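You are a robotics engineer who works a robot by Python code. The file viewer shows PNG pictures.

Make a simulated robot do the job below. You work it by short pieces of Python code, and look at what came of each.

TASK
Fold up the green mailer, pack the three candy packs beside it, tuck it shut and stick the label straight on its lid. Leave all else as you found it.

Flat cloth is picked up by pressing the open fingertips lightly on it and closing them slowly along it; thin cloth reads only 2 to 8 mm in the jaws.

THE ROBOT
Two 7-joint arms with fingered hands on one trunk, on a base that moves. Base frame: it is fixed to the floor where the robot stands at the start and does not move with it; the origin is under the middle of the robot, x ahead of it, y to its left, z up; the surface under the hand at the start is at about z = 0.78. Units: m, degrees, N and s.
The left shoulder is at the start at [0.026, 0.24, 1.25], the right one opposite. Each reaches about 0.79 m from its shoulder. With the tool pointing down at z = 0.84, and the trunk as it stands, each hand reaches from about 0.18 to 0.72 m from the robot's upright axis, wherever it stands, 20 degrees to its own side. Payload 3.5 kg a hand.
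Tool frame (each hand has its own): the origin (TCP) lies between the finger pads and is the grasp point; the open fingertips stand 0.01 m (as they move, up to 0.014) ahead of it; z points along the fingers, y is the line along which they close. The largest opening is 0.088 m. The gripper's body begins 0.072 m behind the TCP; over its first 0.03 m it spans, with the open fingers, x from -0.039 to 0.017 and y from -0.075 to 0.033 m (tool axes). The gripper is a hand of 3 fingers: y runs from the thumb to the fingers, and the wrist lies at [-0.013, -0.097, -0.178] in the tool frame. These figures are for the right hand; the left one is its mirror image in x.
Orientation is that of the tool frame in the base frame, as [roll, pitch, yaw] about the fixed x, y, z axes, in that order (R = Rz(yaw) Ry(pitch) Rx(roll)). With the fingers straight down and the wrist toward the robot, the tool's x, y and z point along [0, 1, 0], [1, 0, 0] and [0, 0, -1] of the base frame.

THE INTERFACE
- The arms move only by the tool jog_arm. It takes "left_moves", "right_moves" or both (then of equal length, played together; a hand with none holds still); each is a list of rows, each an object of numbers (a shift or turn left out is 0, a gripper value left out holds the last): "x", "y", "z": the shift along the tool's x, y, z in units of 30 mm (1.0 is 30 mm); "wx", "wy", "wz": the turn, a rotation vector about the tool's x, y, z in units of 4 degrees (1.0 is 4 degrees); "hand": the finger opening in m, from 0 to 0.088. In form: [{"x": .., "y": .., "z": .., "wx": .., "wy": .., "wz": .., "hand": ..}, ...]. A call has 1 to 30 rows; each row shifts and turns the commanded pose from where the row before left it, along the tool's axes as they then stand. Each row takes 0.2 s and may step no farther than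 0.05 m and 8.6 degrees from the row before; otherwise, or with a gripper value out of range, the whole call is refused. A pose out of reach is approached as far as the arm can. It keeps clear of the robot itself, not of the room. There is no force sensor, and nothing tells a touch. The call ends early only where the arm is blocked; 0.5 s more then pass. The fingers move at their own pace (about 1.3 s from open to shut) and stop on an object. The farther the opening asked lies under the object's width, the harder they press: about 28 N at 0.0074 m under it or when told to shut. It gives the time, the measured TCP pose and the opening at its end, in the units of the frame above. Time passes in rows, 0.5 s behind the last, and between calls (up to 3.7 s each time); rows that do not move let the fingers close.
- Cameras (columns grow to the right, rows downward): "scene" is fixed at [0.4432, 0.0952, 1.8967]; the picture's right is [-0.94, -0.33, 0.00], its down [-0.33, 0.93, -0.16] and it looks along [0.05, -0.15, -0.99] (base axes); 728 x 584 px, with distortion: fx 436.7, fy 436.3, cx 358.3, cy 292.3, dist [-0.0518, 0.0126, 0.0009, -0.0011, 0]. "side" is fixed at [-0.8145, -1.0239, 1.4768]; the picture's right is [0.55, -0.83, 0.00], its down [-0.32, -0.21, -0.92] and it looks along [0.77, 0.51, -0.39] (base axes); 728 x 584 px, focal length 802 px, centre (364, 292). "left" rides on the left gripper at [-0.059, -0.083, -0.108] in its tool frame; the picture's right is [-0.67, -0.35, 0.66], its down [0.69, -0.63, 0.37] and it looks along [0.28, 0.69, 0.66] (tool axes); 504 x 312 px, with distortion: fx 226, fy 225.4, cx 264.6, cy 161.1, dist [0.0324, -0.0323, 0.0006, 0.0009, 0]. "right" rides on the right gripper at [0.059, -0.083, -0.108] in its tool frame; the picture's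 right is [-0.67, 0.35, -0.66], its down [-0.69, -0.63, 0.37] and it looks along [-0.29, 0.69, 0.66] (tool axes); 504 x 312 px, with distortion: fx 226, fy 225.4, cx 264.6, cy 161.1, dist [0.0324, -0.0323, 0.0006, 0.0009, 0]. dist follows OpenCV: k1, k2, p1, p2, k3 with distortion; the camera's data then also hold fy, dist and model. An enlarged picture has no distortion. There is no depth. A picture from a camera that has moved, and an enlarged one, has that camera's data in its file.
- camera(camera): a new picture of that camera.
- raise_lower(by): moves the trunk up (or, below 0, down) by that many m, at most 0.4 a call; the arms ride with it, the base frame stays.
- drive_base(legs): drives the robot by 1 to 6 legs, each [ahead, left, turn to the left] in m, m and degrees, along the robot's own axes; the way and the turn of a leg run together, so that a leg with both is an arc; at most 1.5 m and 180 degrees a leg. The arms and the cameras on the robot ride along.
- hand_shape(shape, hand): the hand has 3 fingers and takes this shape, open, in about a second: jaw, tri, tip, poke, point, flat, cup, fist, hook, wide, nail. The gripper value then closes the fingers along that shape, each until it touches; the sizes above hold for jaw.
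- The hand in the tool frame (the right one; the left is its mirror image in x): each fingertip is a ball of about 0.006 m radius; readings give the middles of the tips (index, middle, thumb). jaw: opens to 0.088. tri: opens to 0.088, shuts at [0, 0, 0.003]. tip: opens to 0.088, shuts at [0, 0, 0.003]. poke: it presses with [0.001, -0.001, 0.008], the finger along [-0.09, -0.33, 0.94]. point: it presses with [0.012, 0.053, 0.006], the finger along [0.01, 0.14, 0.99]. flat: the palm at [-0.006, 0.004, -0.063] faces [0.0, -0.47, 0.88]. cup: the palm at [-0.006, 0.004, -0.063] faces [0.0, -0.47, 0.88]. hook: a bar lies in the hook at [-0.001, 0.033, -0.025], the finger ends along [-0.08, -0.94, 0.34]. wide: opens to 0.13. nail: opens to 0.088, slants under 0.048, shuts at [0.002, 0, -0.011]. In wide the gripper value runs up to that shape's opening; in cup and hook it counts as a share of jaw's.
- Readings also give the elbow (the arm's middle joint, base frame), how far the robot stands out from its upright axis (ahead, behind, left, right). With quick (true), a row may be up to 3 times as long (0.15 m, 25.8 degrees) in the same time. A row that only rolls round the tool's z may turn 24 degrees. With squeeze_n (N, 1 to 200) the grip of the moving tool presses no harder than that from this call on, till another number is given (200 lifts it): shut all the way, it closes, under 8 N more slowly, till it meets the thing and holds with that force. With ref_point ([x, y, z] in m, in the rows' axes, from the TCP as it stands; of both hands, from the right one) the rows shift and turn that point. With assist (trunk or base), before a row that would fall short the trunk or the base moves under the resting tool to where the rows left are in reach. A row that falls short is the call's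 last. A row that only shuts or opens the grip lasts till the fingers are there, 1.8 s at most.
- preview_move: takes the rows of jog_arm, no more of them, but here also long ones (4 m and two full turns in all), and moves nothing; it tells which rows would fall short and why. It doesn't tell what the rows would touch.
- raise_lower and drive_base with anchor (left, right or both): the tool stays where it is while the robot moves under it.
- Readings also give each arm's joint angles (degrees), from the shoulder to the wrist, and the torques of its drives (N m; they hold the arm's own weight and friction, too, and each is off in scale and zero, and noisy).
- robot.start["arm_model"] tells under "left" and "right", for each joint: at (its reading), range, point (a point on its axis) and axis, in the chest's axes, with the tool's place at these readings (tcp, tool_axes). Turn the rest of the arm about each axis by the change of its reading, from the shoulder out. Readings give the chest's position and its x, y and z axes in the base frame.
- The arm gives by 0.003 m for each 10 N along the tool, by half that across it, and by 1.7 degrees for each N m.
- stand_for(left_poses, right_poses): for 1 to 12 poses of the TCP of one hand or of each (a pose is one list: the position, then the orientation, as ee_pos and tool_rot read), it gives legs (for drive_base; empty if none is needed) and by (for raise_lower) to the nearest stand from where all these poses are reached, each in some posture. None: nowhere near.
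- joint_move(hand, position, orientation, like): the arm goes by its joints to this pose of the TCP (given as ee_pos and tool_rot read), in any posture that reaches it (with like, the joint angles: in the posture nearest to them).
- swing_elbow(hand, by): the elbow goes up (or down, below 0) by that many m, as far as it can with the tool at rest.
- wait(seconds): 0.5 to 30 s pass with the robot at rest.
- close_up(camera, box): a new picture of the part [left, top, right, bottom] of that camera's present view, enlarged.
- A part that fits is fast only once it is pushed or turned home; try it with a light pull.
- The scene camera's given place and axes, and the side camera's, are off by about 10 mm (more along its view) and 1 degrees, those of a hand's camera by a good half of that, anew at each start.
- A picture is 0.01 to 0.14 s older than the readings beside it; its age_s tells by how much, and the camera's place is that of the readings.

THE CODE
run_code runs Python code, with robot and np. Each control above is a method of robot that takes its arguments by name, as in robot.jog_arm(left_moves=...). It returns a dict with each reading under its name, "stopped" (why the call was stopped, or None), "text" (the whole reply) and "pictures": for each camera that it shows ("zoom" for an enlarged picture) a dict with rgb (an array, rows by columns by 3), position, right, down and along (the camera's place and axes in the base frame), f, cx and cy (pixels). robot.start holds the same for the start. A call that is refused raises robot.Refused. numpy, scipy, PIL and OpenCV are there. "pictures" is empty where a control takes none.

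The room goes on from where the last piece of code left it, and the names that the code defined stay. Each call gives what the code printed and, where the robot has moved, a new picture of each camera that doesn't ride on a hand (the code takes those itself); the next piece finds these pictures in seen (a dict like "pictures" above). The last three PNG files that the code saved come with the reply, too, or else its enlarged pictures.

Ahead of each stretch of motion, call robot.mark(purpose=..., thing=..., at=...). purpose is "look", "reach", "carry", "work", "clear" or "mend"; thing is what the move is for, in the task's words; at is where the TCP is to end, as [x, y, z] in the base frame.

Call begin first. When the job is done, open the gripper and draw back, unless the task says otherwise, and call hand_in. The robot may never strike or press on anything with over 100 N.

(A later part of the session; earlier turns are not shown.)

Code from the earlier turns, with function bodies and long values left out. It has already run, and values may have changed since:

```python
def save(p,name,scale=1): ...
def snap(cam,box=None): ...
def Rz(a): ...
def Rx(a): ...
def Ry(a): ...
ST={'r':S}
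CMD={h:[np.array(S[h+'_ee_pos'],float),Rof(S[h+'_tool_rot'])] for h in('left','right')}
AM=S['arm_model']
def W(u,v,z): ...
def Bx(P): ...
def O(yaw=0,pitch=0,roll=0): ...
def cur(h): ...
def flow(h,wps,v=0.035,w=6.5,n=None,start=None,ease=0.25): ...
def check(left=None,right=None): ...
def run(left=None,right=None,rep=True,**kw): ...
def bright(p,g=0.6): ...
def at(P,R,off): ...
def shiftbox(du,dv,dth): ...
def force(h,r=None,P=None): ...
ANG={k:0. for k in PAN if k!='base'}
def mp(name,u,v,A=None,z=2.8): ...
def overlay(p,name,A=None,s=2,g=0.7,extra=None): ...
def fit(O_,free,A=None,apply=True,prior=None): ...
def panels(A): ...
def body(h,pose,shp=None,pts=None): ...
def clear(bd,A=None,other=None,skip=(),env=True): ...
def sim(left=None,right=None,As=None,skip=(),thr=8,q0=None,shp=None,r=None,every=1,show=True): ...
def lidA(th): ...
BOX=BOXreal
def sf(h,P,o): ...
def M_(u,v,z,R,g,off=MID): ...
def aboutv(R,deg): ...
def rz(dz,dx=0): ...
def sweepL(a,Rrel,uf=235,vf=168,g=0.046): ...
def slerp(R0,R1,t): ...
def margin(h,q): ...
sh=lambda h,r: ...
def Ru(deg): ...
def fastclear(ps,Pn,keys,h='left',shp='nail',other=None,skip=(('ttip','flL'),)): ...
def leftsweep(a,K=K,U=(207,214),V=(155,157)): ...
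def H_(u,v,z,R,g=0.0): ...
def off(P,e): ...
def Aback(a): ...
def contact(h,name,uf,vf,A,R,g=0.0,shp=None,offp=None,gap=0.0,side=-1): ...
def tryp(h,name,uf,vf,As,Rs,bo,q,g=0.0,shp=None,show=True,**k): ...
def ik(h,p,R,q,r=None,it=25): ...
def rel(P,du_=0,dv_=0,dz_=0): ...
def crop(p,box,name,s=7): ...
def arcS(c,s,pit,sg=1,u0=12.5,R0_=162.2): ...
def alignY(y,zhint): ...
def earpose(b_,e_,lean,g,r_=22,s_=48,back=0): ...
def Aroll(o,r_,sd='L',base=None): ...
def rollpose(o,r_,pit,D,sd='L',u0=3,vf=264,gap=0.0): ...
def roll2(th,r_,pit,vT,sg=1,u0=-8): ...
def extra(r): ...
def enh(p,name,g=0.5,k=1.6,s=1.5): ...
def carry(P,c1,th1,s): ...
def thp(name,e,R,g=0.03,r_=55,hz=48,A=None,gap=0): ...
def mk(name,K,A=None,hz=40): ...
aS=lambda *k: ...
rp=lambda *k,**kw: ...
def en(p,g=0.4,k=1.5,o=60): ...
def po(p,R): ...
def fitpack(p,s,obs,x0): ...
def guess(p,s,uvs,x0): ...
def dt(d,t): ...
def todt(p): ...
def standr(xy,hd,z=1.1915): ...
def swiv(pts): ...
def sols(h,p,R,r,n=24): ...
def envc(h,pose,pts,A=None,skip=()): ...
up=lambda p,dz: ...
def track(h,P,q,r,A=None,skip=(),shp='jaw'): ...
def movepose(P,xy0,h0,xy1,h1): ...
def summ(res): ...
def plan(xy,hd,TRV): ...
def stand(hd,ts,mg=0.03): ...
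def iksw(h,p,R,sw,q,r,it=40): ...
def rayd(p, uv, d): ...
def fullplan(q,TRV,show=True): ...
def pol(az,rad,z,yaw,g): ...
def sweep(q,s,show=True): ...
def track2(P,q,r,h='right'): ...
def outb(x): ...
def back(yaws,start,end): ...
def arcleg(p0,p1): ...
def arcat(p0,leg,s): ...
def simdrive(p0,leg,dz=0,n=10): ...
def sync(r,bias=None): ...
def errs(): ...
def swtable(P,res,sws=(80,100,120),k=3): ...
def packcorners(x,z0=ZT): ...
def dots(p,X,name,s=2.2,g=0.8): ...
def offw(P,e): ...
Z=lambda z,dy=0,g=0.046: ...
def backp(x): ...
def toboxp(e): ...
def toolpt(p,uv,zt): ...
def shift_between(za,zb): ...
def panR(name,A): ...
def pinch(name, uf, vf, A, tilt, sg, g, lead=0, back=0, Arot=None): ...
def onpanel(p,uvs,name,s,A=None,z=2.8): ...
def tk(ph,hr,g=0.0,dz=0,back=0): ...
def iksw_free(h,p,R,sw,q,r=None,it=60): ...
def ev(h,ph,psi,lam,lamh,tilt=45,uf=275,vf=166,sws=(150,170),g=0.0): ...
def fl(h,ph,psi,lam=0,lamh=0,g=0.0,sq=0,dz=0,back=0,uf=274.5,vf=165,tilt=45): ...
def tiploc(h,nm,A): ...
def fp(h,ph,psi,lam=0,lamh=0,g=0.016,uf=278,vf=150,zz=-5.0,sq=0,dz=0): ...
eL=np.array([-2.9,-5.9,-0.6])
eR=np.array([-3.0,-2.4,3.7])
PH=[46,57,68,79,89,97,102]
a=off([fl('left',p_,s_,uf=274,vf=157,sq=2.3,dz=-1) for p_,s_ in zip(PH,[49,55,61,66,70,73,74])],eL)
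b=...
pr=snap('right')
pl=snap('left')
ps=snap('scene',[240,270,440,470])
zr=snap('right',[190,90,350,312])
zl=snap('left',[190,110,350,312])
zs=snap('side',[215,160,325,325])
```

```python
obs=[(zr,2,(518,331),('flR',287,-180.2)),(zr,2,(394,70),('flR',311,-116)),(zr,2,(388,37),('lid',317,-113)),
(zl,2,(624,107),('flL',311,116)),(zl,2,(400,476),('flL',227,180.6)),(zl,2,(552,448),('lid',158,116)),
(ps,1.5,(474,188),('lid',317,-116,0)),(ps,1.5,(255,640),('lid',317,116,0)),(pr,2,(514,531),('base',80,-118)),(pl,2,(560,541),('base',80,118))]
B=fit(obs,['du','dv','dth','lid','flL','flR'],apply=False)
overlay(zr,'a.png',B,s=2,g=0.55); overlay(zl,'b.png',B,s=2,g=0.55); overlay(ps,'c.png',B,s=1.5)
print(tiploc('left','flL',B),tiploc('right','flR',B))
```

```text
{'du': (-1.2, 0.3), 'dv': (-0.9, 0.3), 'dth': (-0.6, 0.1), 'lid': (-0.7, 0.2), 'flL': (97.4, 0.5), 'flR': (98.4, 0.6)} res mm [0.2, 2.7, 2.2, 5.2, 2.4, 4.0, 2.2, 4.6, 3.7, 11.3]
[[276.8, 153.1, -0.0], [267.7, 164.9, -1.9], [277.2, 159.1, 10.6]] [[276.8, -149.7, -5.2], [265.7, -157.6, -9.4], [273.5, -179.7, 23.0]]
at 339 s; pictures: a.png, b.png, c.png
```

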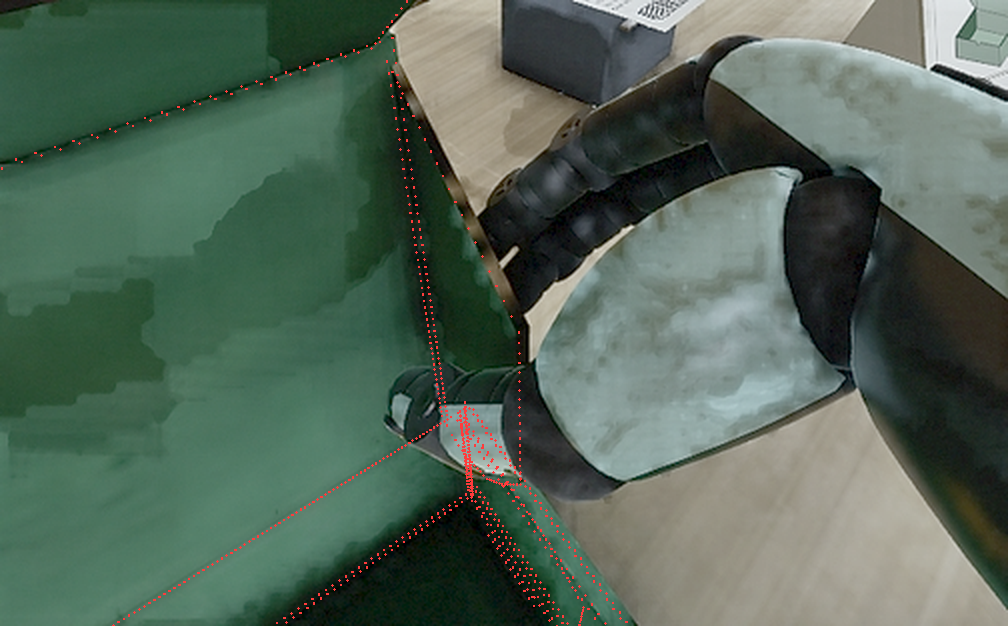

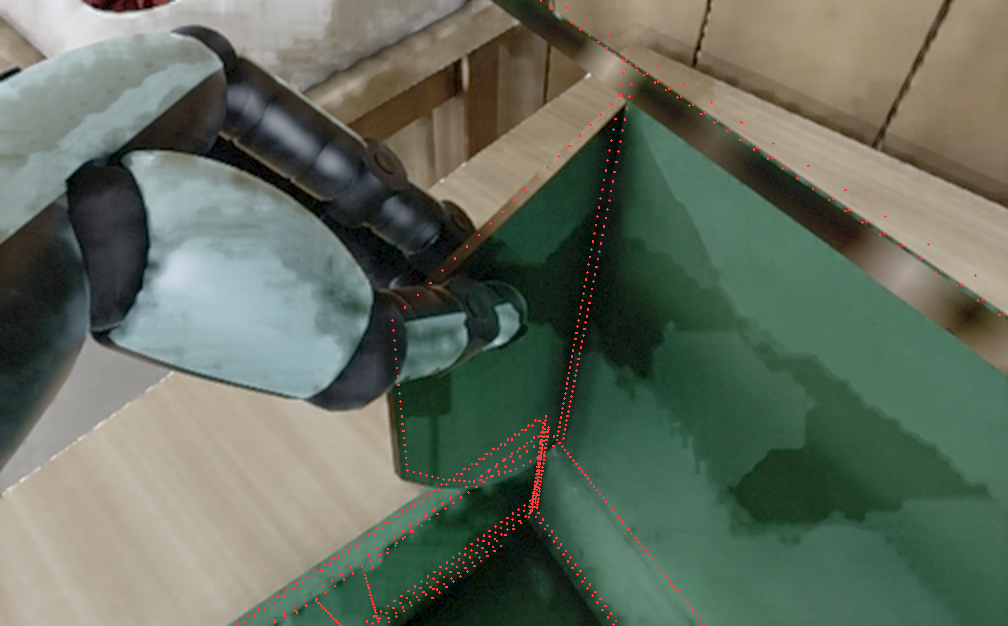

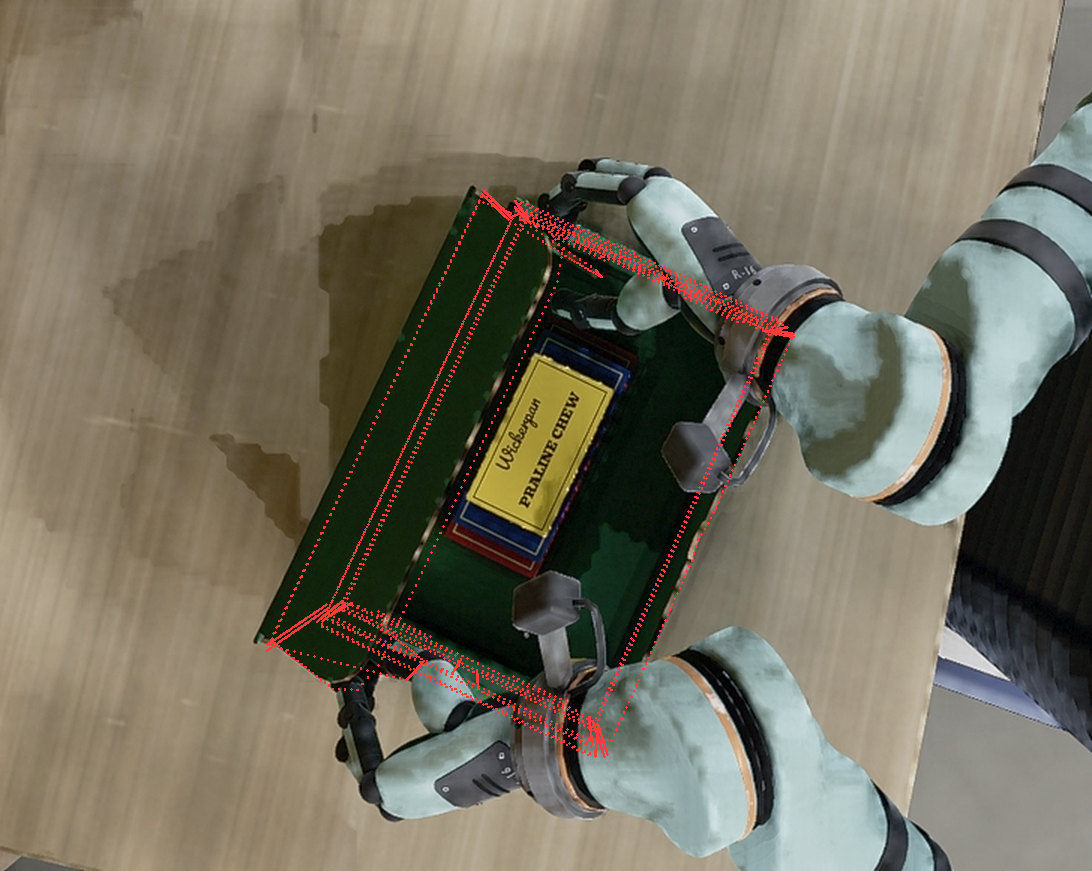

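```python
shiftbox(0.3,-1.0,-0.4); ANG.update(lid=-0.5,flL=101,flR=99)
print(tiploc('left','flL',ANG),tiploc('right','flR',ANG))
def LL(lam): return fl('left',101,np.interp(lam,[0,44],[74,68]),lam,lam*0.45,uf=274.5,vf=159,dz=-1.5)
def RR(lam): return fp('right',100,55,lam,lam*0.36,g=0.022,uf=277,vf=150,zz=-5.2,dz=-1.5)
print('cmd-nominal',np.round(Bx(CMD['left'][0])-Bx(LL(-0.5)[0]),1),np.round(Bx(CMD['right'][0])-Bx(RR(-0.5)[0]),1))
lams=[2,6,11,17,23,28,33,39,44]
A_=[LL(l) for l in lams]; B_=[RR(l) for l in lams]
sim(A_,[(x[0],x[1],0.027) for x in B_],[dict(ANG,lid=l) for l in lams],skip=[('l','*','flL'),('r','itip','*'),('r','mtip','*')],thr=20)
```

```text
[[277.0, 153.6, -2.4], [267.9, 165.2, -5.1], [277.4, 160.2, 7.9]] [[276.9, -151.0, -6.0], [265.8, -158.8, -10.1], [273.7, -181.2, 22.0]]
cmd-nominal [2.9 4.6 0.2] [ 2.4  6.7 -2.5]
0  R thumb/flR:4
1  R thumb/flR:4
2  R thumb/flR:4
3  R thumb/flR:4
4  R index/flR:5
5  R index/flR:5
6  L thumb/tuck:19 R index/flR:5 thumb/tuck:20
7  L thumb/tuck:15 R index/flR:5 thumb/tuck:15
8  L thumb/tuck:12 R index/flR:5 thumb/tuck:10
{'left': [-4.0, 25.0, -32.0, 114.0, -31.0, -66.0, 157.0], 'right': [13.0, 5.0, -59.0, 100.0, -26.0, -102.0, 171.0]}
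at 339 s; pictures: none, as the robot has not moved
```

```python
oL=np.array([-2.9,-4.6,-0.2]); oR=np.array([-2.4,-7.4,3.0])
a=off([LL(l) for l in lams[:6]],oL); b=off([RR(l) for l in lams[:6]],oR)
if check(a+off([LL(l) for l in lams[6:]],oL),b+off([RR(l) for l in lams[6:]],oR)):
    robot.mark(purpose='work',thing='close the mailer lid with its side flaps inside',at=[float(x) for x in a[-1][0]])
    run(a,b); ANG['lid']=28
    print(force('left'),force('right'))
    pr=snap('right'); pl=snap('left'); overlay(pr,'a.png',s=2,g=0.55); overlay(pl,'b.png',s=2,g=0.55)
    ps=snap('scene',[240,270,440,470]); overlay(ps,'c.png',s=1.5)
```

```text
left tcp [-13.1 109.3 165.4] err [-4.8 -3.5  3.3] [-0.1 -0.7  0.8] open 0.0 tips [[-6.7, 111.0, 167.9], [-16.5, 112.3, 156.6], [-12.1, 101.0, 167.4]]
   q [2.0, 21.7, -29.0, 119.1, -13.7, -80.3, 147.6] tau [3.41, 0.35, -1.45, 3.33, 1.12, 0.83, -0.36] elbow [0.0462, 0.4118, 0.9658]
right tcp [ -20.1 -102.4  162.9] err [-4.4 -3.9  3.2] [-0.1 -0.2 -0.1] open 0.0201 tips [[-7.5, -111.7, 166.8], [-12.4, -118.8, 155.7], [-27.5, -86.6, 158.6]]
   q [19.2, 5.1, -55.7, 104.6, -11.1, -110.7, 167.3] tau [6.95, -4.47, 1.29, 4.31, -0.2, 0.19, 0.06] elbow [0.1245, -0.1632, 0.9696]
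t 340.7 chest [-0.0196, 0.076, 1.2536] base [-0.0013, 0.0739, -0.1]
[ 0.3 -5.8 -6.9] [-0.3  2.4 -0.5]
at 341 s; pictures: scene, side, a.png, b.png, c.png
```

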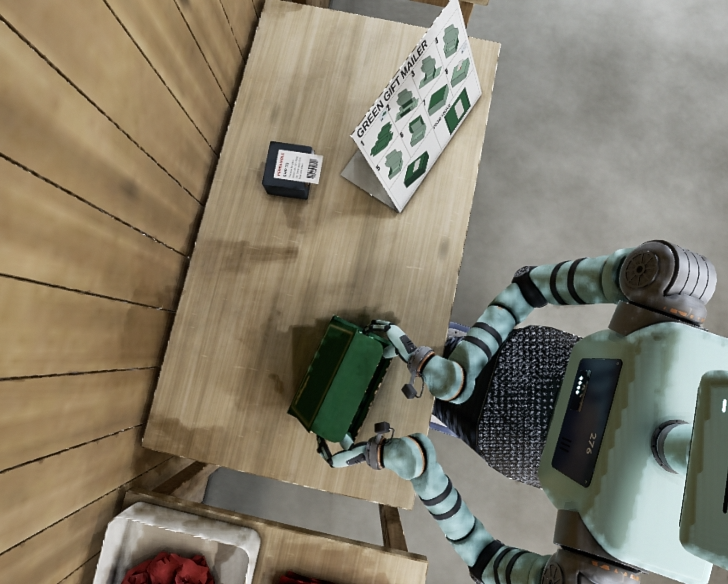

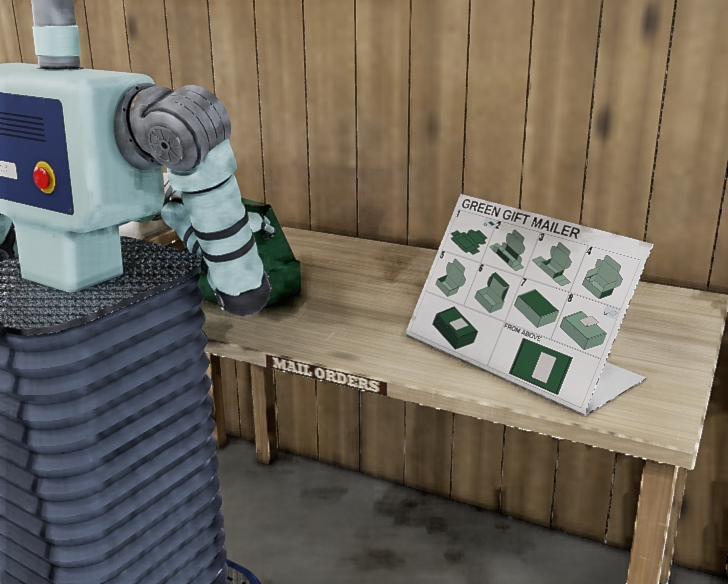

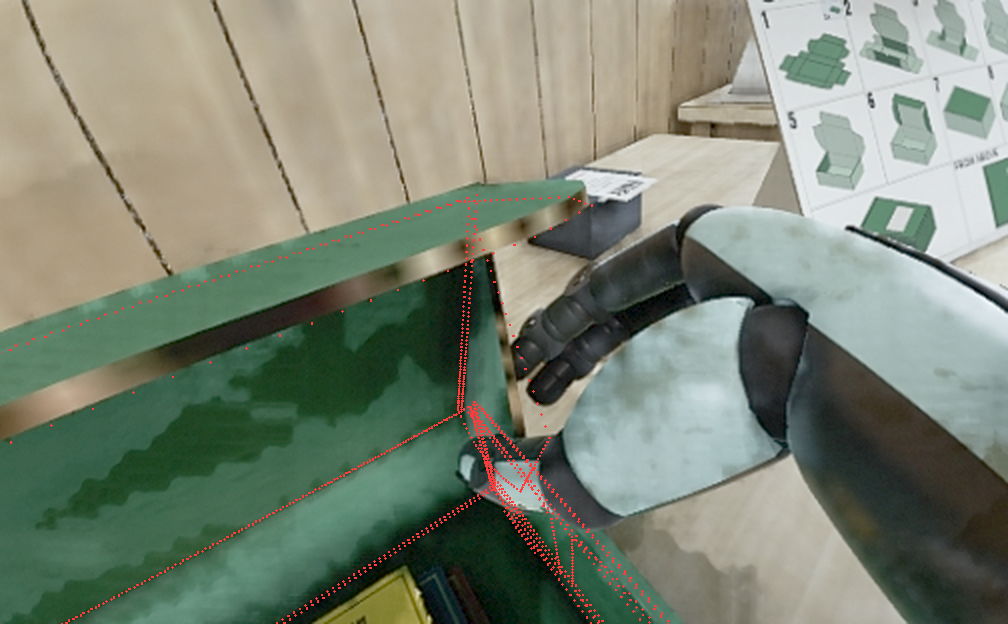

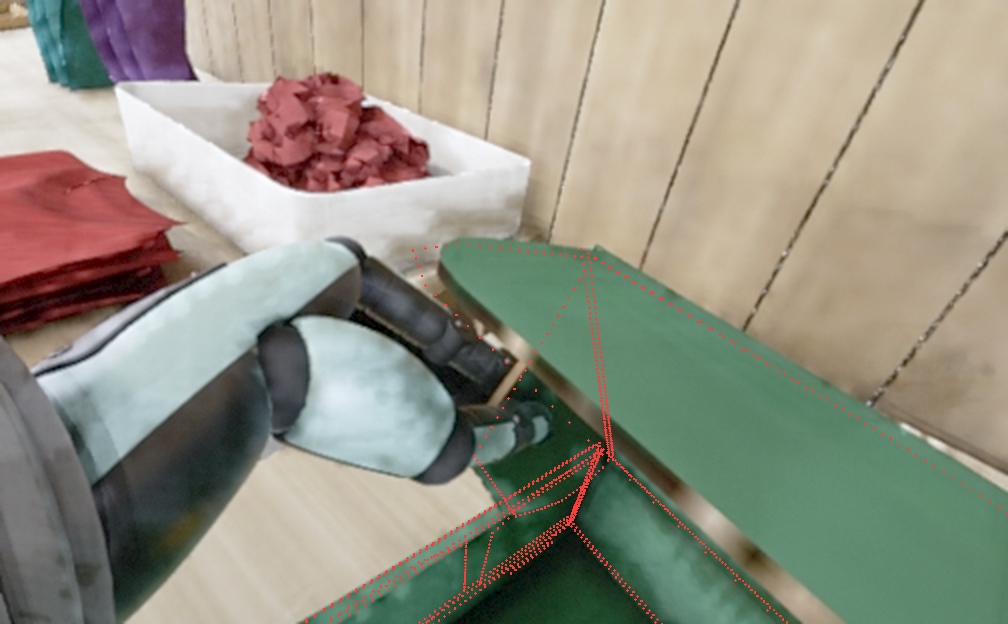

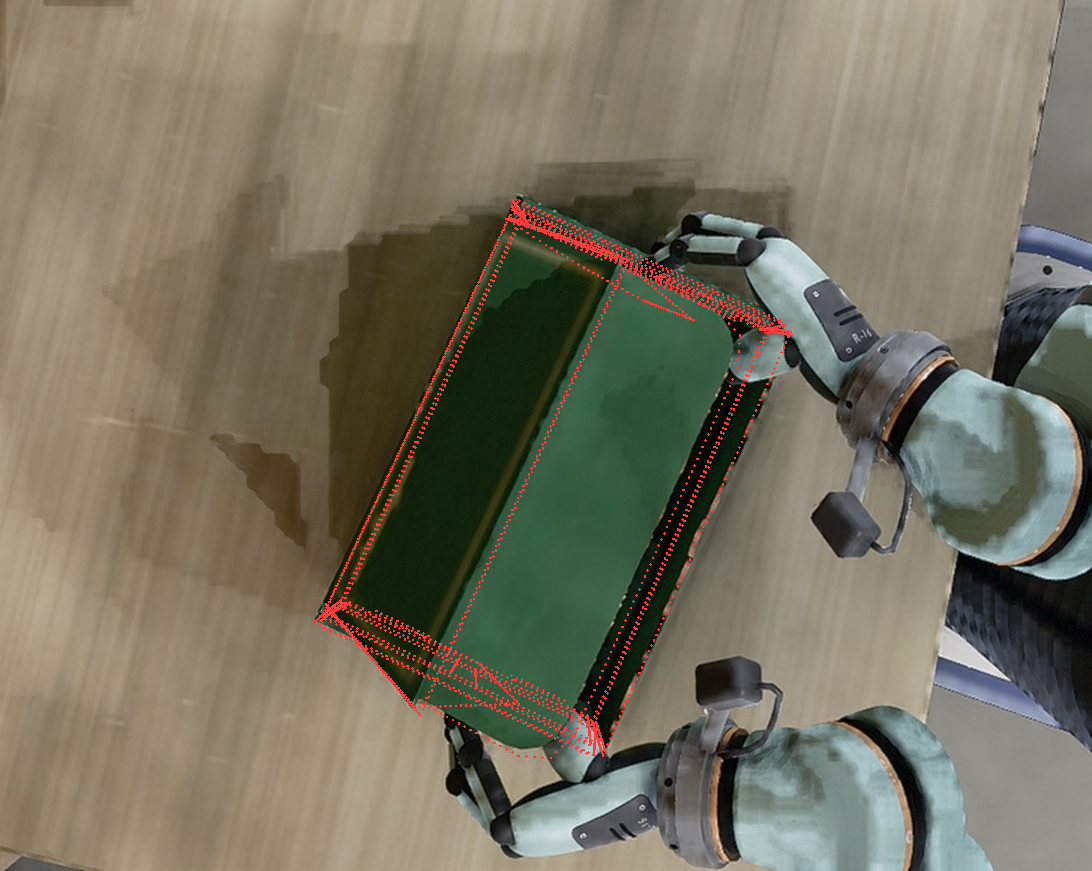

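```python
zr=snap('right',[200,150,340,290]); zl=snap('left',[200,160,340,300])
save(enh(zr) if 'enh' in globals() else zr,'a.png',2); save(enh(zl),'b.png',2)
zs=snap('side',[245,215,315,315]); save(bright(zs,0.55),'c.png',1.6)
```

```text
Traceback (most recent call last):
  File "code228", line 2, in <module>
    save(enh(zr) if 'enh' in globals() else zr,'a.png',2); save(enh(zl),'b.png',2)
         ~~~^^^^
TypeError: enh() missing 1 required positional argument: 'name'
at 341 s; pictures: 652_zoom.png, 653_zoom.png
```

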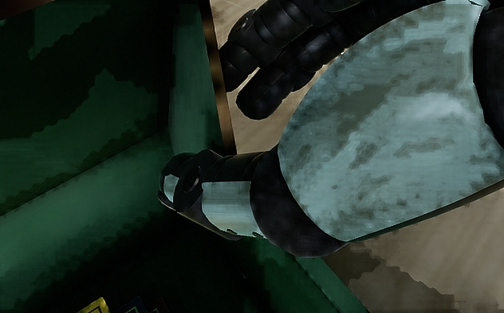

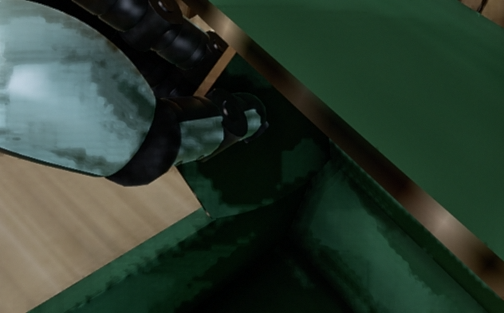

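```python
l2=[32,37,42,46]
oL=np.array([-3.4,-4.8,0.3])
a=off([LL(l) for l in l2],oL); b=[off([RR(l)],oR+[-0.5,k,0])[0] for l,k in zip(l2,[1,2,3,3.5])]
if check(a,b):
    robot.mark(purpose='work',thing='close the mailer lid with its side flaps inside',at=[float(x) for x in a[-1][0]])
    run(a,b); ANG['lid']=45
    print(force('left'),force('right'))
    pr=snap('right'); pl=snap('left'); overlay(pr,'a.png',s=2,g=0.55); overlay(pl,'b.png',s=2,g=0.55)
    ps=snap('scene',[240,270,440,470]); overlay(ps,'c.png',s=1.5)
```

```text
left tcp [-33.  109.7 131.6] err [-3.4 -3.4  2.6] [-0.4 -0.7  0.5] open 0.0 tips [[-26.9, 111.1, 135.0], [-34.9, 112.9, 122.5], [-33.1, 101.7, 132.0]]
   q [-5.5, 22.4, -30.8, 113.6, -35.3, -62.7, 157.2] tau [2.32, 0.11, -1.12, 3.17, 0.48, 0.83, -0.28] elbow [0.0037, 0.4148, 0.9665]
right tcp [ -43.3 -104.8  131.7] err [-5.1 -2.8  4.5] [-0.  -0.2  0.2] open 0.0201 tips [[-29.0, -115.4, 136.9], [-34.8, -121.1, 125.3], [-50.3, -89.0, 126.7]]
   q [12.8, 5.6, -59.8, 99.8, -27.1, -102.0, 172.2] tau [5.84, -4.72, 0.83, 4.94, -0.52, 0.0, 0.08] elbow [0.0878, -0.1678, 0.9552]
t 341.9 chest [-0.0196, 0.0756, 1.2533] base [-0.0013, 0.0739, -0.1]
[ 0.9 -4.8 -6.1] [-1.2  1.7  0.7]
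at 342 s; pictures: scene, side, a.png, b.png, c.png
```

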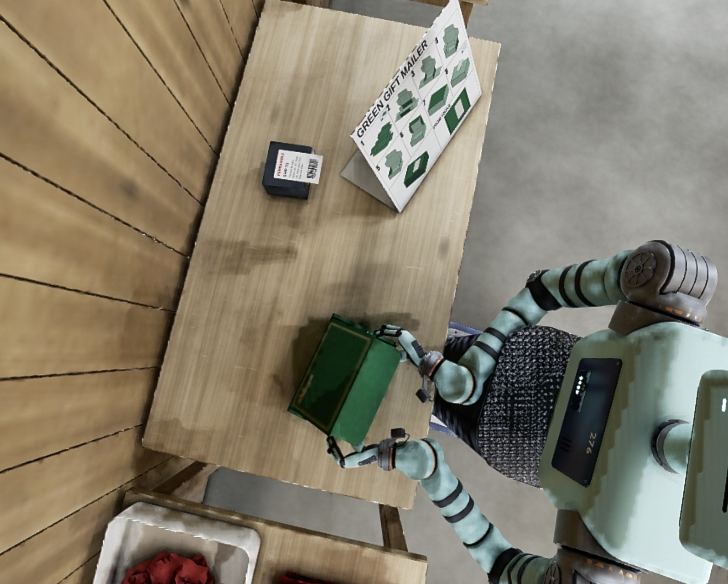

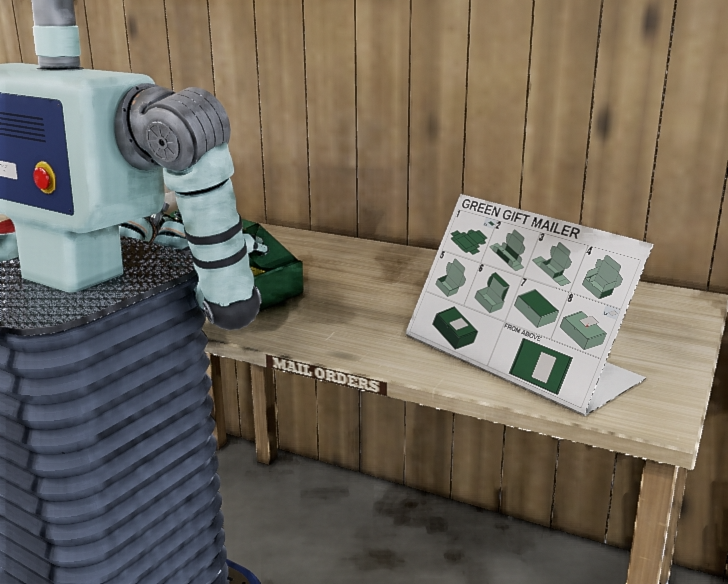

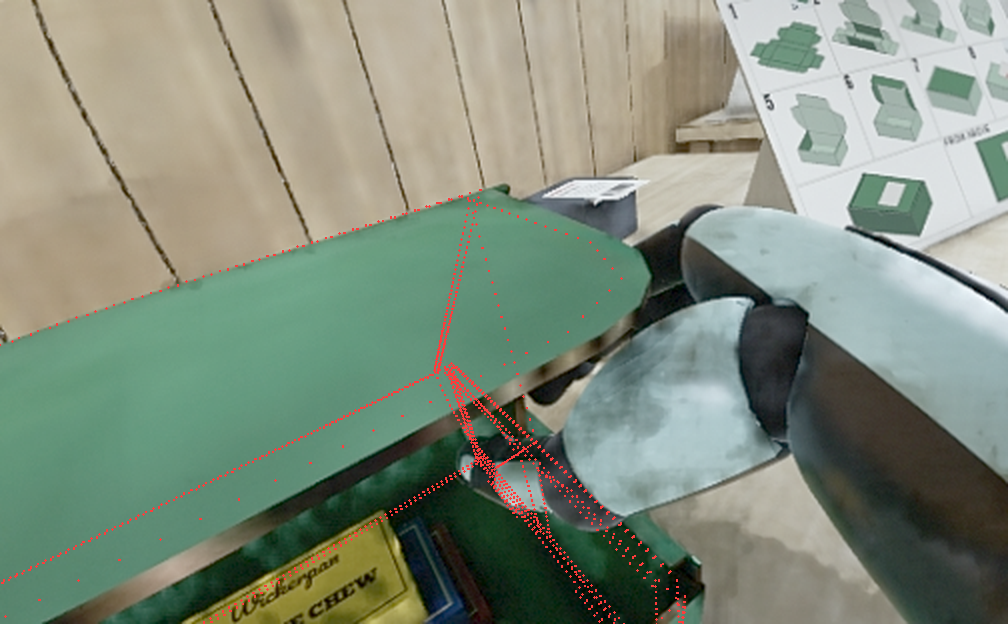

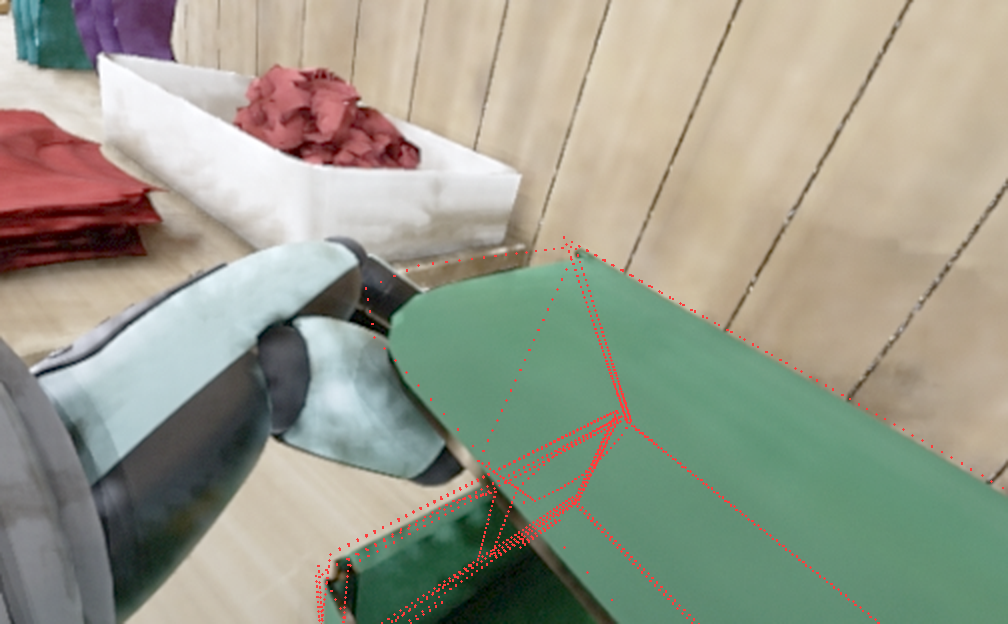

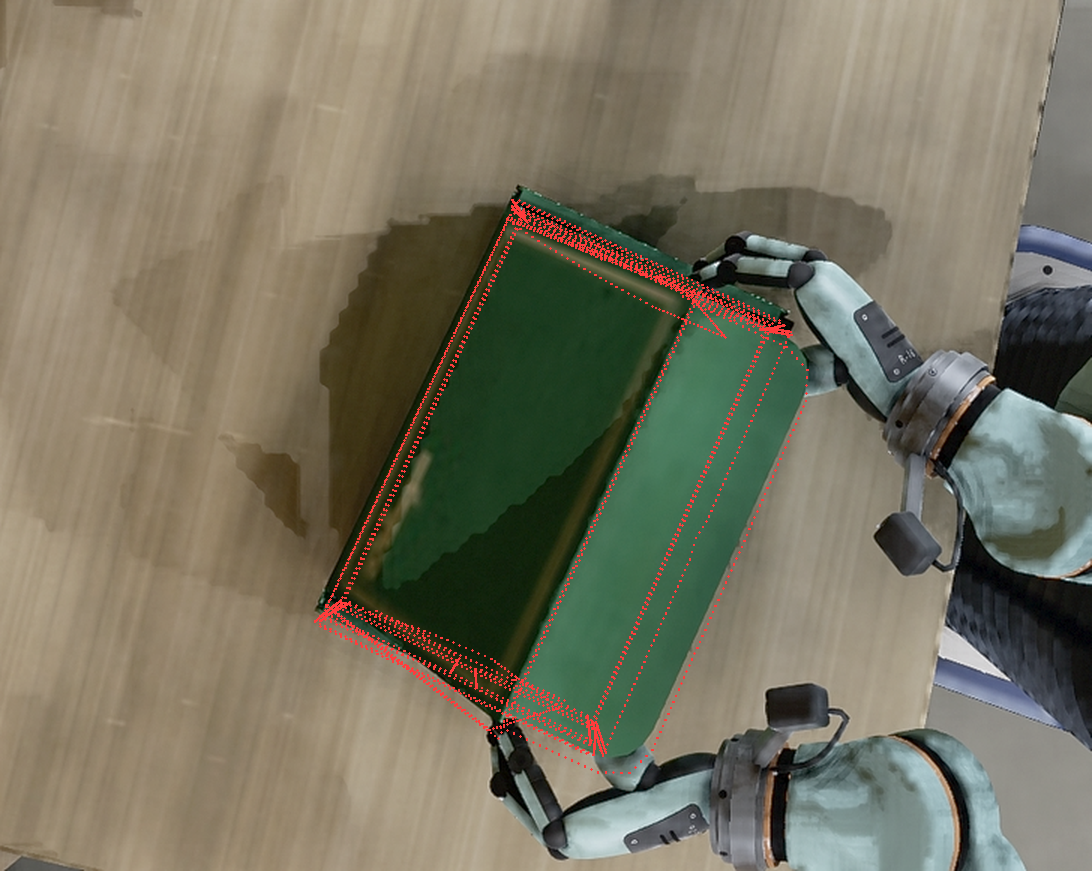

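```python
obs=[(pr,2,(508,187),('lid',317,-116,0)),(pl,2,(579,251),('lid',317,116,0)),(pr,2,(641,251),('tuck',368,-111,0)),(pl,2,(394,316),('tuck',368,111,0)),
(ps,1.5,(519,187),('back',157.5,-123.7,1.4)),(ps,1.5,(318,605),('back',157.5,123.7,1.4)),(ps,1.5,(792,322),('front',-157,-123.7,1.4)),(ps,1.5,(497,718),('lid',317,116,0)),(pl,2,(328,583),('front',-157,123.7,1.4)),(pr,2,(700,580),('front',-157,-123.7,1.4))]
B=fit(obs,['du','dv','dth','lid','tuck'],apply=False)
overlay(pr,'a.png',B,s=2,g=0.55); overlay(pl,'b.png',B,s=2,g=0.55); overlay(ps,'c.png',B,s=1.5)
print(tiploc('left','flL',B),tiploc('right','flR',B))
```

```text
{'du': (1.7, 0.2), 'dv': (-7.3, 0.2), 'dth': (-0.3, 0.1), 'lid': (47.2, 0.1), 'tuck': (51.4, 0.7)} res mm [1.2, 1.2, 2.5, 6.3, 2.4, 1.3, 2.3, 4.8, 0.9, 0.8]
[[277.4, 149.6, -7.5], [274.6, 163.6, -11.9], [279.8, 157.6, 0.6]] [[279.4, -150.8, 3.8], [275.7, -162.1, -3.8], [288.0, -176.8, 26.2]]
at 342 s; pictures: a.png, b.png, c.png
```

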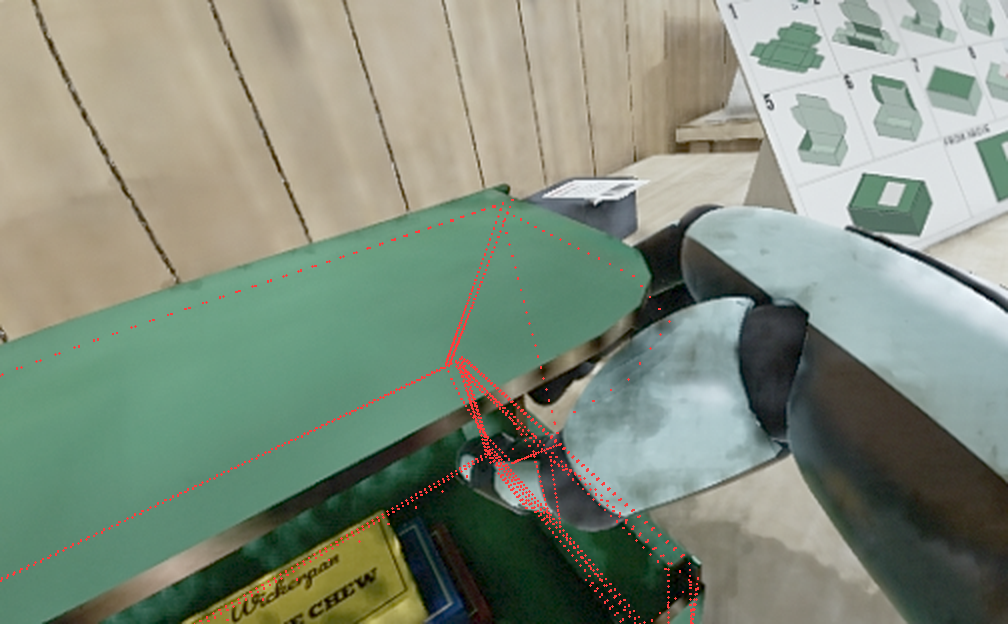

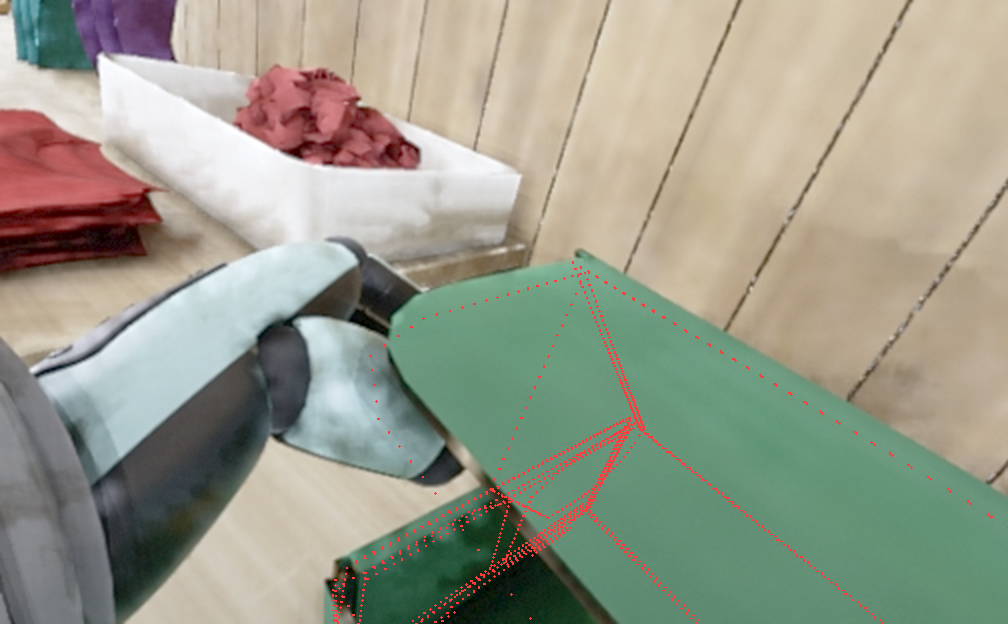

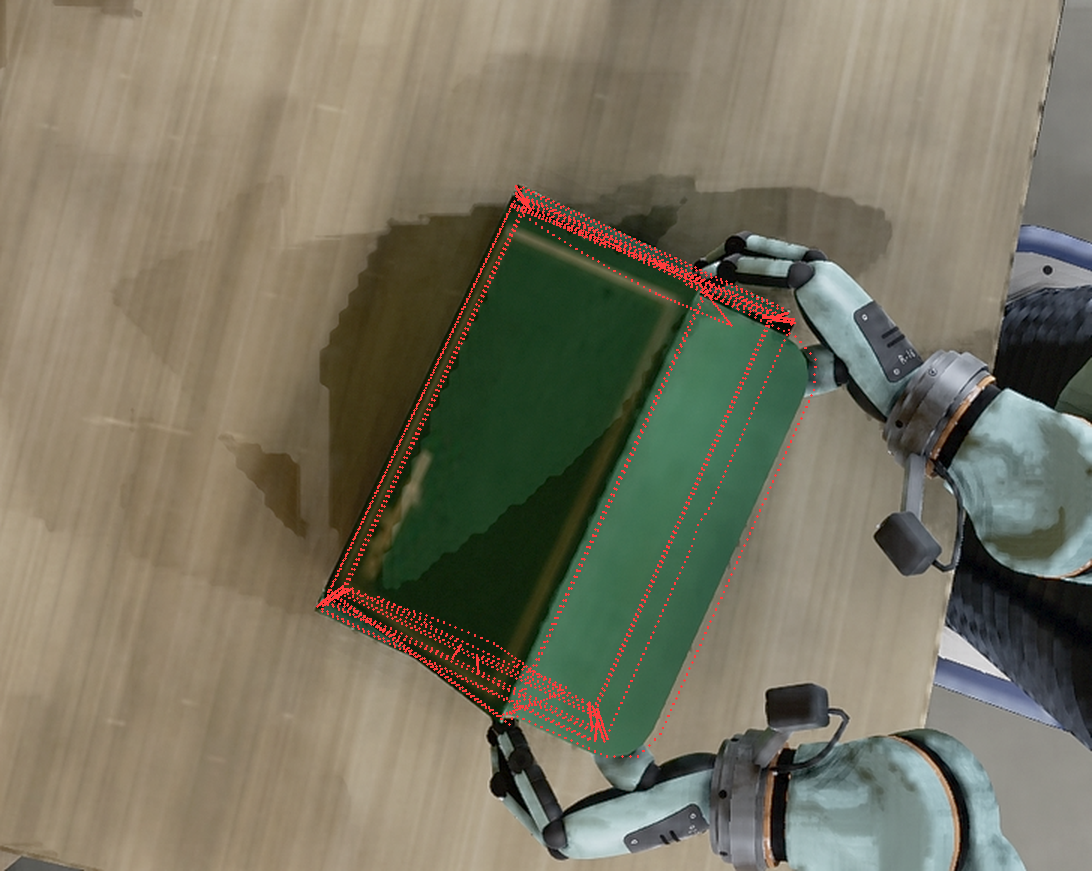

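```python
shiftbox(1.7,-7.3,-0.3); ANG.update(lid=46.8,tuck=50,flL=92,flR=110)
print(BOX)
def hz(hd,pit=0,rol=0):
    # horizontal pinch, thumb on top: z along heading (pitched down by pit), y down
    z=np.array([1.,0,0]); y=np.array([0,0,-1.]); R=np.c_[np.cross(y,z),y,z]
    return Rz(hd)@Ry(pit)@Rx(rol)@R
rng=np.random.default_rng(0)
def allik(h,p,R,r=None,n=40):
    lo,hi=np.array(AM[h]['range']).T; out=[]
    for k in range(n):
        q=rng.uniform(lo,hi); q[:4]=[rng.uniform(0,80),rng.uniform(0,60),rng.uniform(-70,30),rng.uniform(40,100)]
        q,e,pts=ik(h,p,R,q,r,80)
        if e<0.002: out.append((q,swiv(pts),pts,np.minimum(q-lo,hi-q).min()))
    return out
PL=np.array([0.688,-0.283,0.853])
for h,st,hd in[('left',standr([0,0],-50),-20),('right',standr([0,0.074],0,1.15),-45),('right',standr([0,0.074],0,1.15),-30)]:
    for pit in(0,20):
        S=allik(h,PL,hz(hd,pit),st,30); print(h,hd,pit,len(S))
        for br in(1,-1):
            T=sorted([s for s in S if s[0][5]*br>0],key=lambda s:-s[3])[:2]
            for q,sw,pts,m in T:
                c=clear(body(h,(PL,hz(hd,pit),0.03),'jaw',pts),None,None,[('*','label'),('*','table')])
                print('   ',np.round(q).astype(int).tolist(),'sw',int(sw),'lim',int(m),c[:2])
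```

```text
{'c': array([0.4622702 , 0.16246023, 0.7793    ]), 'th': -6.1}
left -20 0 25
    [36, 2, 13, 68, 133, 60, 20] sw 177 lim 24 [(10.7, 'itip', 'disp1'), (19.9, 'itip', 'disp')]
    [35, 14, -6, 68, 141, 67, 33] sw -159 lim 22 [(10.7, 'itip', 'disp1'), (19.9, 'itip', 'disp')]
    [53, 42, -64, 69, 29, -71, -69] sw -97 lim 64 [(10.7, 'itip', 'disp1'), (19.9, 'itip', 'disp')]
    [44, 34, -42, 68, 19, -72, -83] sw -119 lim 57 [(10.7, 'itip', 'disp1'), (19.9, 'itip', 'disp')]
left -20 20 28
    [44, 8, 12, 63, 142, 86, 4] sw -176 lim 21 [(17.0, 'itip', 'disp1'), (17.8, 'ttip', 'disp')]
    [44, 9, 11, 63, 143, 86, 5] sw -175 lim 20 [(17.0, 'itip', 'disp1'), (17.8, 'ttip', 'disp')]
    [66, 46, -76, 64, 66, -67, -84] sw -84 lim 62 [(17.0, 'itip', 'disp1'), (17.8, 'ttip', 'disp')]
    [60, 44, -63, 64, 61, -73, -87] sw -95 lim 62 [(17.0, 'itip', 'disp1'), (17.8, 'ttip', 'disp')]
right -45 0 29
    [50, 14, -9, 51, 132, 78, 44] sw 157 lim 32 [(6.3, 'mtip', 'disp1'), (17.7, 'mtip', 'disp')]
    [51, 3, 15, 51, 116, 70, 36] sw -176 lim 26 [(6.3, 'mtip', 'disp1'), (17.7, 'mtip', 'disp')]
    [76, 36, -93, 52, 56, -74, -53] sw 70 lim 50 [(6.3, 'mtip', 'disp1'), (17.7, 'mtip', 'disp')]
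    [65, 34, -67, 52, 41, -80, -62] sw 95 lim 50 [(6.3, 'mtip', 'disp1'), (17.7, 'mtip', 'disp')]
right -45 20 28
    [85, 37, -106, 46, -121, 63, 69] sw 57 lim 40 [(10.6, 'mtip', 'disp1'), (19.6, 'ttip', 'disp')]
    [60, 6, 26, 45, 123, 85, 17] sw -168 lim 28 [(10.6, 'mtip', 'disp1'), (19.6, 'ttip', 'disp')]
    [71, 36, -66, 46, 68, -80, -80] sw 95 lim 43 [(10.6, 'mtip', 'disp1'), (19.6, 'ttip', 'disp')]
    [66, 33, -52, 45, 59, -84, -83] sw 109 lim 43 [(10.6, 'mtip', 'disp1'), (19.6, 'ttip', 'disp')]
right -30 0 24
    [42, 13, 0, 65, 142, 68, 25] sw 164 lim 22 [(7.3, 'mtip', 'disp1'), (16.5, 'cam', 'card')]
    [42, 22, -14, 65, 149, 71, 34] sw 148 lim 14 [(7.3, 'mtip', 'disp1'), (16.5, 'cam', 'card')]
    [56, 41, -57, 66, 32, -71, -78] sw 102 lim 63 [(7.3, 'mtip', 'disp1'), (16.5, 'cam', 'card')]
    [54, 40, -53, 66, 31, -71, -80] sw 106 lim 63 [(7.3, 'mtip', 'disp1'), (16.5, 'cam', 'card')]
right -30 20 26
    [52, 10, 15, 57, 141, 88, 1] sw 178 lim 22 [(11.5, 'cam', 'card'), (13.0, 'mtip', 'disp1')]
    [52, 11, 13, 57, 143, 88, 2] sw 176 lim 21 [(11.5, 'cam', 'card'), (13.0, 'mtip', 'disp1')]
    [69, 45, -71, 58, 70, -70, -92] sw 88 lim 55 [(11.5, 'cam', 'card'), (13.0, 'mtip', 'disp1')]
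    [69, 45, -69, 58, 70, -71, -92] sw 90 lim 55 [(11.5, 'cam', 'card'), (13.0, 'mtip', 'disp1')]
at 342 s; pictures: none, as the robot has not moved
```

```python
GT=0.07
def tp(lam,ph,r,gap=0,v0=25,yaw=12,pit=20,g=GT,dv=0):
    A=dict(ANG,lid=lam,tuck=ph); R=O(yaw,pit)
    X=W(*mp('tuck',317+r,v0,A,z=-5.2-gap))
    return (at(X,R,np.array([0,-(g/2+0.0065),0.002])),R,g)
eR=np.array([-4.0,-2.2,4.0])
c0=off([cur('right')],-eR)[0]
R1=tp(47,50,54)[1]
wR=[(c0[0]+Rz(BOX['th'])@np.array([-32,-22,8])/1000,c0[1],0.02),
    (W(-105,-150,175),slerp(c0[1],R1,0.3),0.03),
    (W(-85,-105,245),slerp(c0[1],R1,0.65),GT),
    rel([tp(47,50,54,gap=24)],0,-30,0)[0],tp(47,50,54,gap=1)]
PR=flow('right',wR,start=c0,v=0.035,w=6.5)
print(len(PR)); A1=dict(ANG,flR=92)
q1=sim(right=PR,As=A1,thr=14)
res=track('right',PR,ST['r']['right_joint angles'],None); print(summ(res))
PUSH=[(47,58,53),(48,68,52),(50,78,51),(52,88,50),(55,97,48),(58,104,47),(61,108,46),(64,109,45),(67,108,45),(70,105,45)]
PP=[tp(*x) for x in PUSH]
sim(right=PP,As=[dict(A1,lid=x[0],tuck=x[1]) for x in PUSH],q0=q1,thr=20,skip=[('r','ttip','tuck'),('l','*','*')])
for x in PP: print(np.round(Bx(x[0]),1),end=' ')
print(np.round(track('right',PP,q1['right'],None)[-1][6][[3,5]],3))
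```

```text
16
0  L thumb/flL:-8 thumb/tuck:10 R itip/flR:0
1  L thumb/flL:-8 thumb/tuck:10
2  L thumb/flL:-8 thumb/tuck:10
3  L thumb/flL:-8 thumb/tuck:10
4  L thumb/flL:-8 thumb/tuck:10
5  L thumb/flL:-8 thumb/tuck:10
6  L thumb/flL:-8 thumb/tuck:10
7  L thumb/flL:-8 thumb/tuck:10
8  L thumb/flL:-8 thumb/tuck:10
9  L thumb/flL:-8 thumb/tuck:10
10  L thumb/flL:-8 thumb/tuck:10
11  L thumb/flL:-8 thumb/tuck:10
12  L thumb/flL:-8 thumb/tuck:10
13  L thumb/flL:-8 thumb/tuck:10
14  L thumb/flL:-8 thumb/tuck:10
15  L thumb/flL:-8 thumb/tuck:10 R ttip/tuck:-1
{'left': [-4.0, 23.0, -30.0, 112.0, -34.0, -62.0, 156.0], 'right': [73.0, 7.0, -83.0, 98.0, 51.0, -117.0, 138.0]}
card 274 env (273.9, 'fore', 'card') err 0 lim 1 j4 98 j2 27 dq 14 sw [167, 148, 123, 106, 101] q [73, 7, -83, 98, 51, -117, 138]
0  R thumb/tuck:7
1  R thumb/tuck:7 itip/lid:17
2  R thumb/tuck:6 itip/lid:13 ring/other:14
3  R cam/other:4 thumb/tuck:5 itip/lid:10
4  R cam/other:-5 thumb/tuck:4 itip/lid:9
5  R cam/other:-11 thumb/tuck:3 itip/lid:8
6  R cam/other:-12 thumb/tuck:2 itip/lid:7
7  R cam/other:-12 thumb/tuck:1 itip/lid:5
8  R cam/other:-12 thumb/tuck:1 itip/lid:2 ttip/front:17
9  R cam/other:-17 itip/lid:-1 thumb/tuck:1 ttip/front:9
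{'left': [-4.0, 23.0, -30.0, 112.0, -34.0, -62.0, 156.0], 'right': [69.0, 3.0, -95.0, 83.0, 38.0, -100.0, 138.0]}
[-49.4  33.  197. ] [-48.1  33.  185.4] [-46.5  33.  171.9] [-43.1  33.  159.7] [-39.3  33.  147.7] [-36.5  33.  137.3] [-35.2  33.  128.9] [-35.9  33.  121.5] [-37.9  33.  113.5] [-41.1  33.  105.8] [[ 0.295 -0.097  1.121]
 [ 0.275  0.171  1.019]]
at 342 s; pictures: none, as the robot has not moved
```

```python
GT=0.08
def tp(lam,ph,r,gap=0,v0=20,yaw=22,pit=29,g=None):
    g=g or GT; A=dict(ANG,lid=lam,tuck=ph); R=O(yaw,pit)
    X=W(*mp('tuck',317+r,v0,A,z=-5.2-gap))
    return (at(X,R,np.array([0,-(g/2+0.0065),0.002])),R,g)
qL=ST['r']['left_joint angles']
for hd,pit,rol in[(-60,10,-10),(-70,10,-8),(-80,10,-5),(-80,20,-5),(-90,20,0),(-70,0,-8),(-60,0,-8)]:
    R=O(hd,pit,rol); ps_,info=contact('left','back',81+60,55,A1,R,0.0)
    q,e,pts=ik('left',ps_[0],ps_[1],[35,47,-13,72,108,-71,0],None,80)
    print((hd,pit,rol),info,np.round(Bx(ps_[0])),np.round(q).astype(int),round(e*1000),clear(body('left',ps_,'jaw',pts),A1)[:3])
```

```text
(-60, 10, -10) ('thumb', [161, 73, -8], 16) [97. 55. 62.] [ 51  19 -22  32 105 -76 -50] 0 [(0.0, 'thumb', 'back'), (0.0, 'thumb', 'lid'), (0.3, 'cam', 'flL')]
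(-70, 10, -8) ('thumb', [161, 74, -8], 13) [95. 55. 62.] [ 61  15 -22  11 112 -83 -68] 2 [(0.0, 'thumb', 'back'), (0.0, 'thumb', 'lid'), (12.0, 'cam', 'flL')]
(-80, 10, -5) ('itip', [141, 47, -6], 12) [93. 55. 62.] [ 63  13 -14   7 105 -89 -75] 15 [(-0.0, 'itip', 'back'), (0.9, 'index', 'lid'), (23.8, 'cam', 'flL')]
(-80, 20, -5) ('thumb', [158, 77, -8], 12) [94. 55. 62.] [ 52  16 -12  25 113 -93 -69] 22 [(0.0, 'thumb', 'back'), (0.0, 'thumb', 'lid'), (18.4, 'thumb', 'flL')]
(-90, 20, 0) ('index', [156, 48, -8], 14) [96. 55. 62.] [ 53  16 -12  26 113 -99 -75] 33 [(-0.0, 'index', 'back'), (0.1, 'index', 'lid'), (20.7, 'thumb', 'flL')]
(-70, 0, -8) ('thumb', [158, 67, -8], 11) [93. 55. 62.] [ 64  13 -27  11 105 -82 -61] 1 [(0.0, 'thumb', 'back'), (0.0, 'thumb', 'lid'), (19.0, 'cam', 'flL')]
(-60, 0, -8) ('thumb', [158, 67, -8], 14) [95. 55. 62.] [ 53  19 -29  36  99 -77 -41] 0 [(0.0, 'thumb', 'back'), (0.0, 'thumb', 'lid'), (13.5, 'cam', 'flL')]
at 342 s; pictures: none, as the robot has not moved
```

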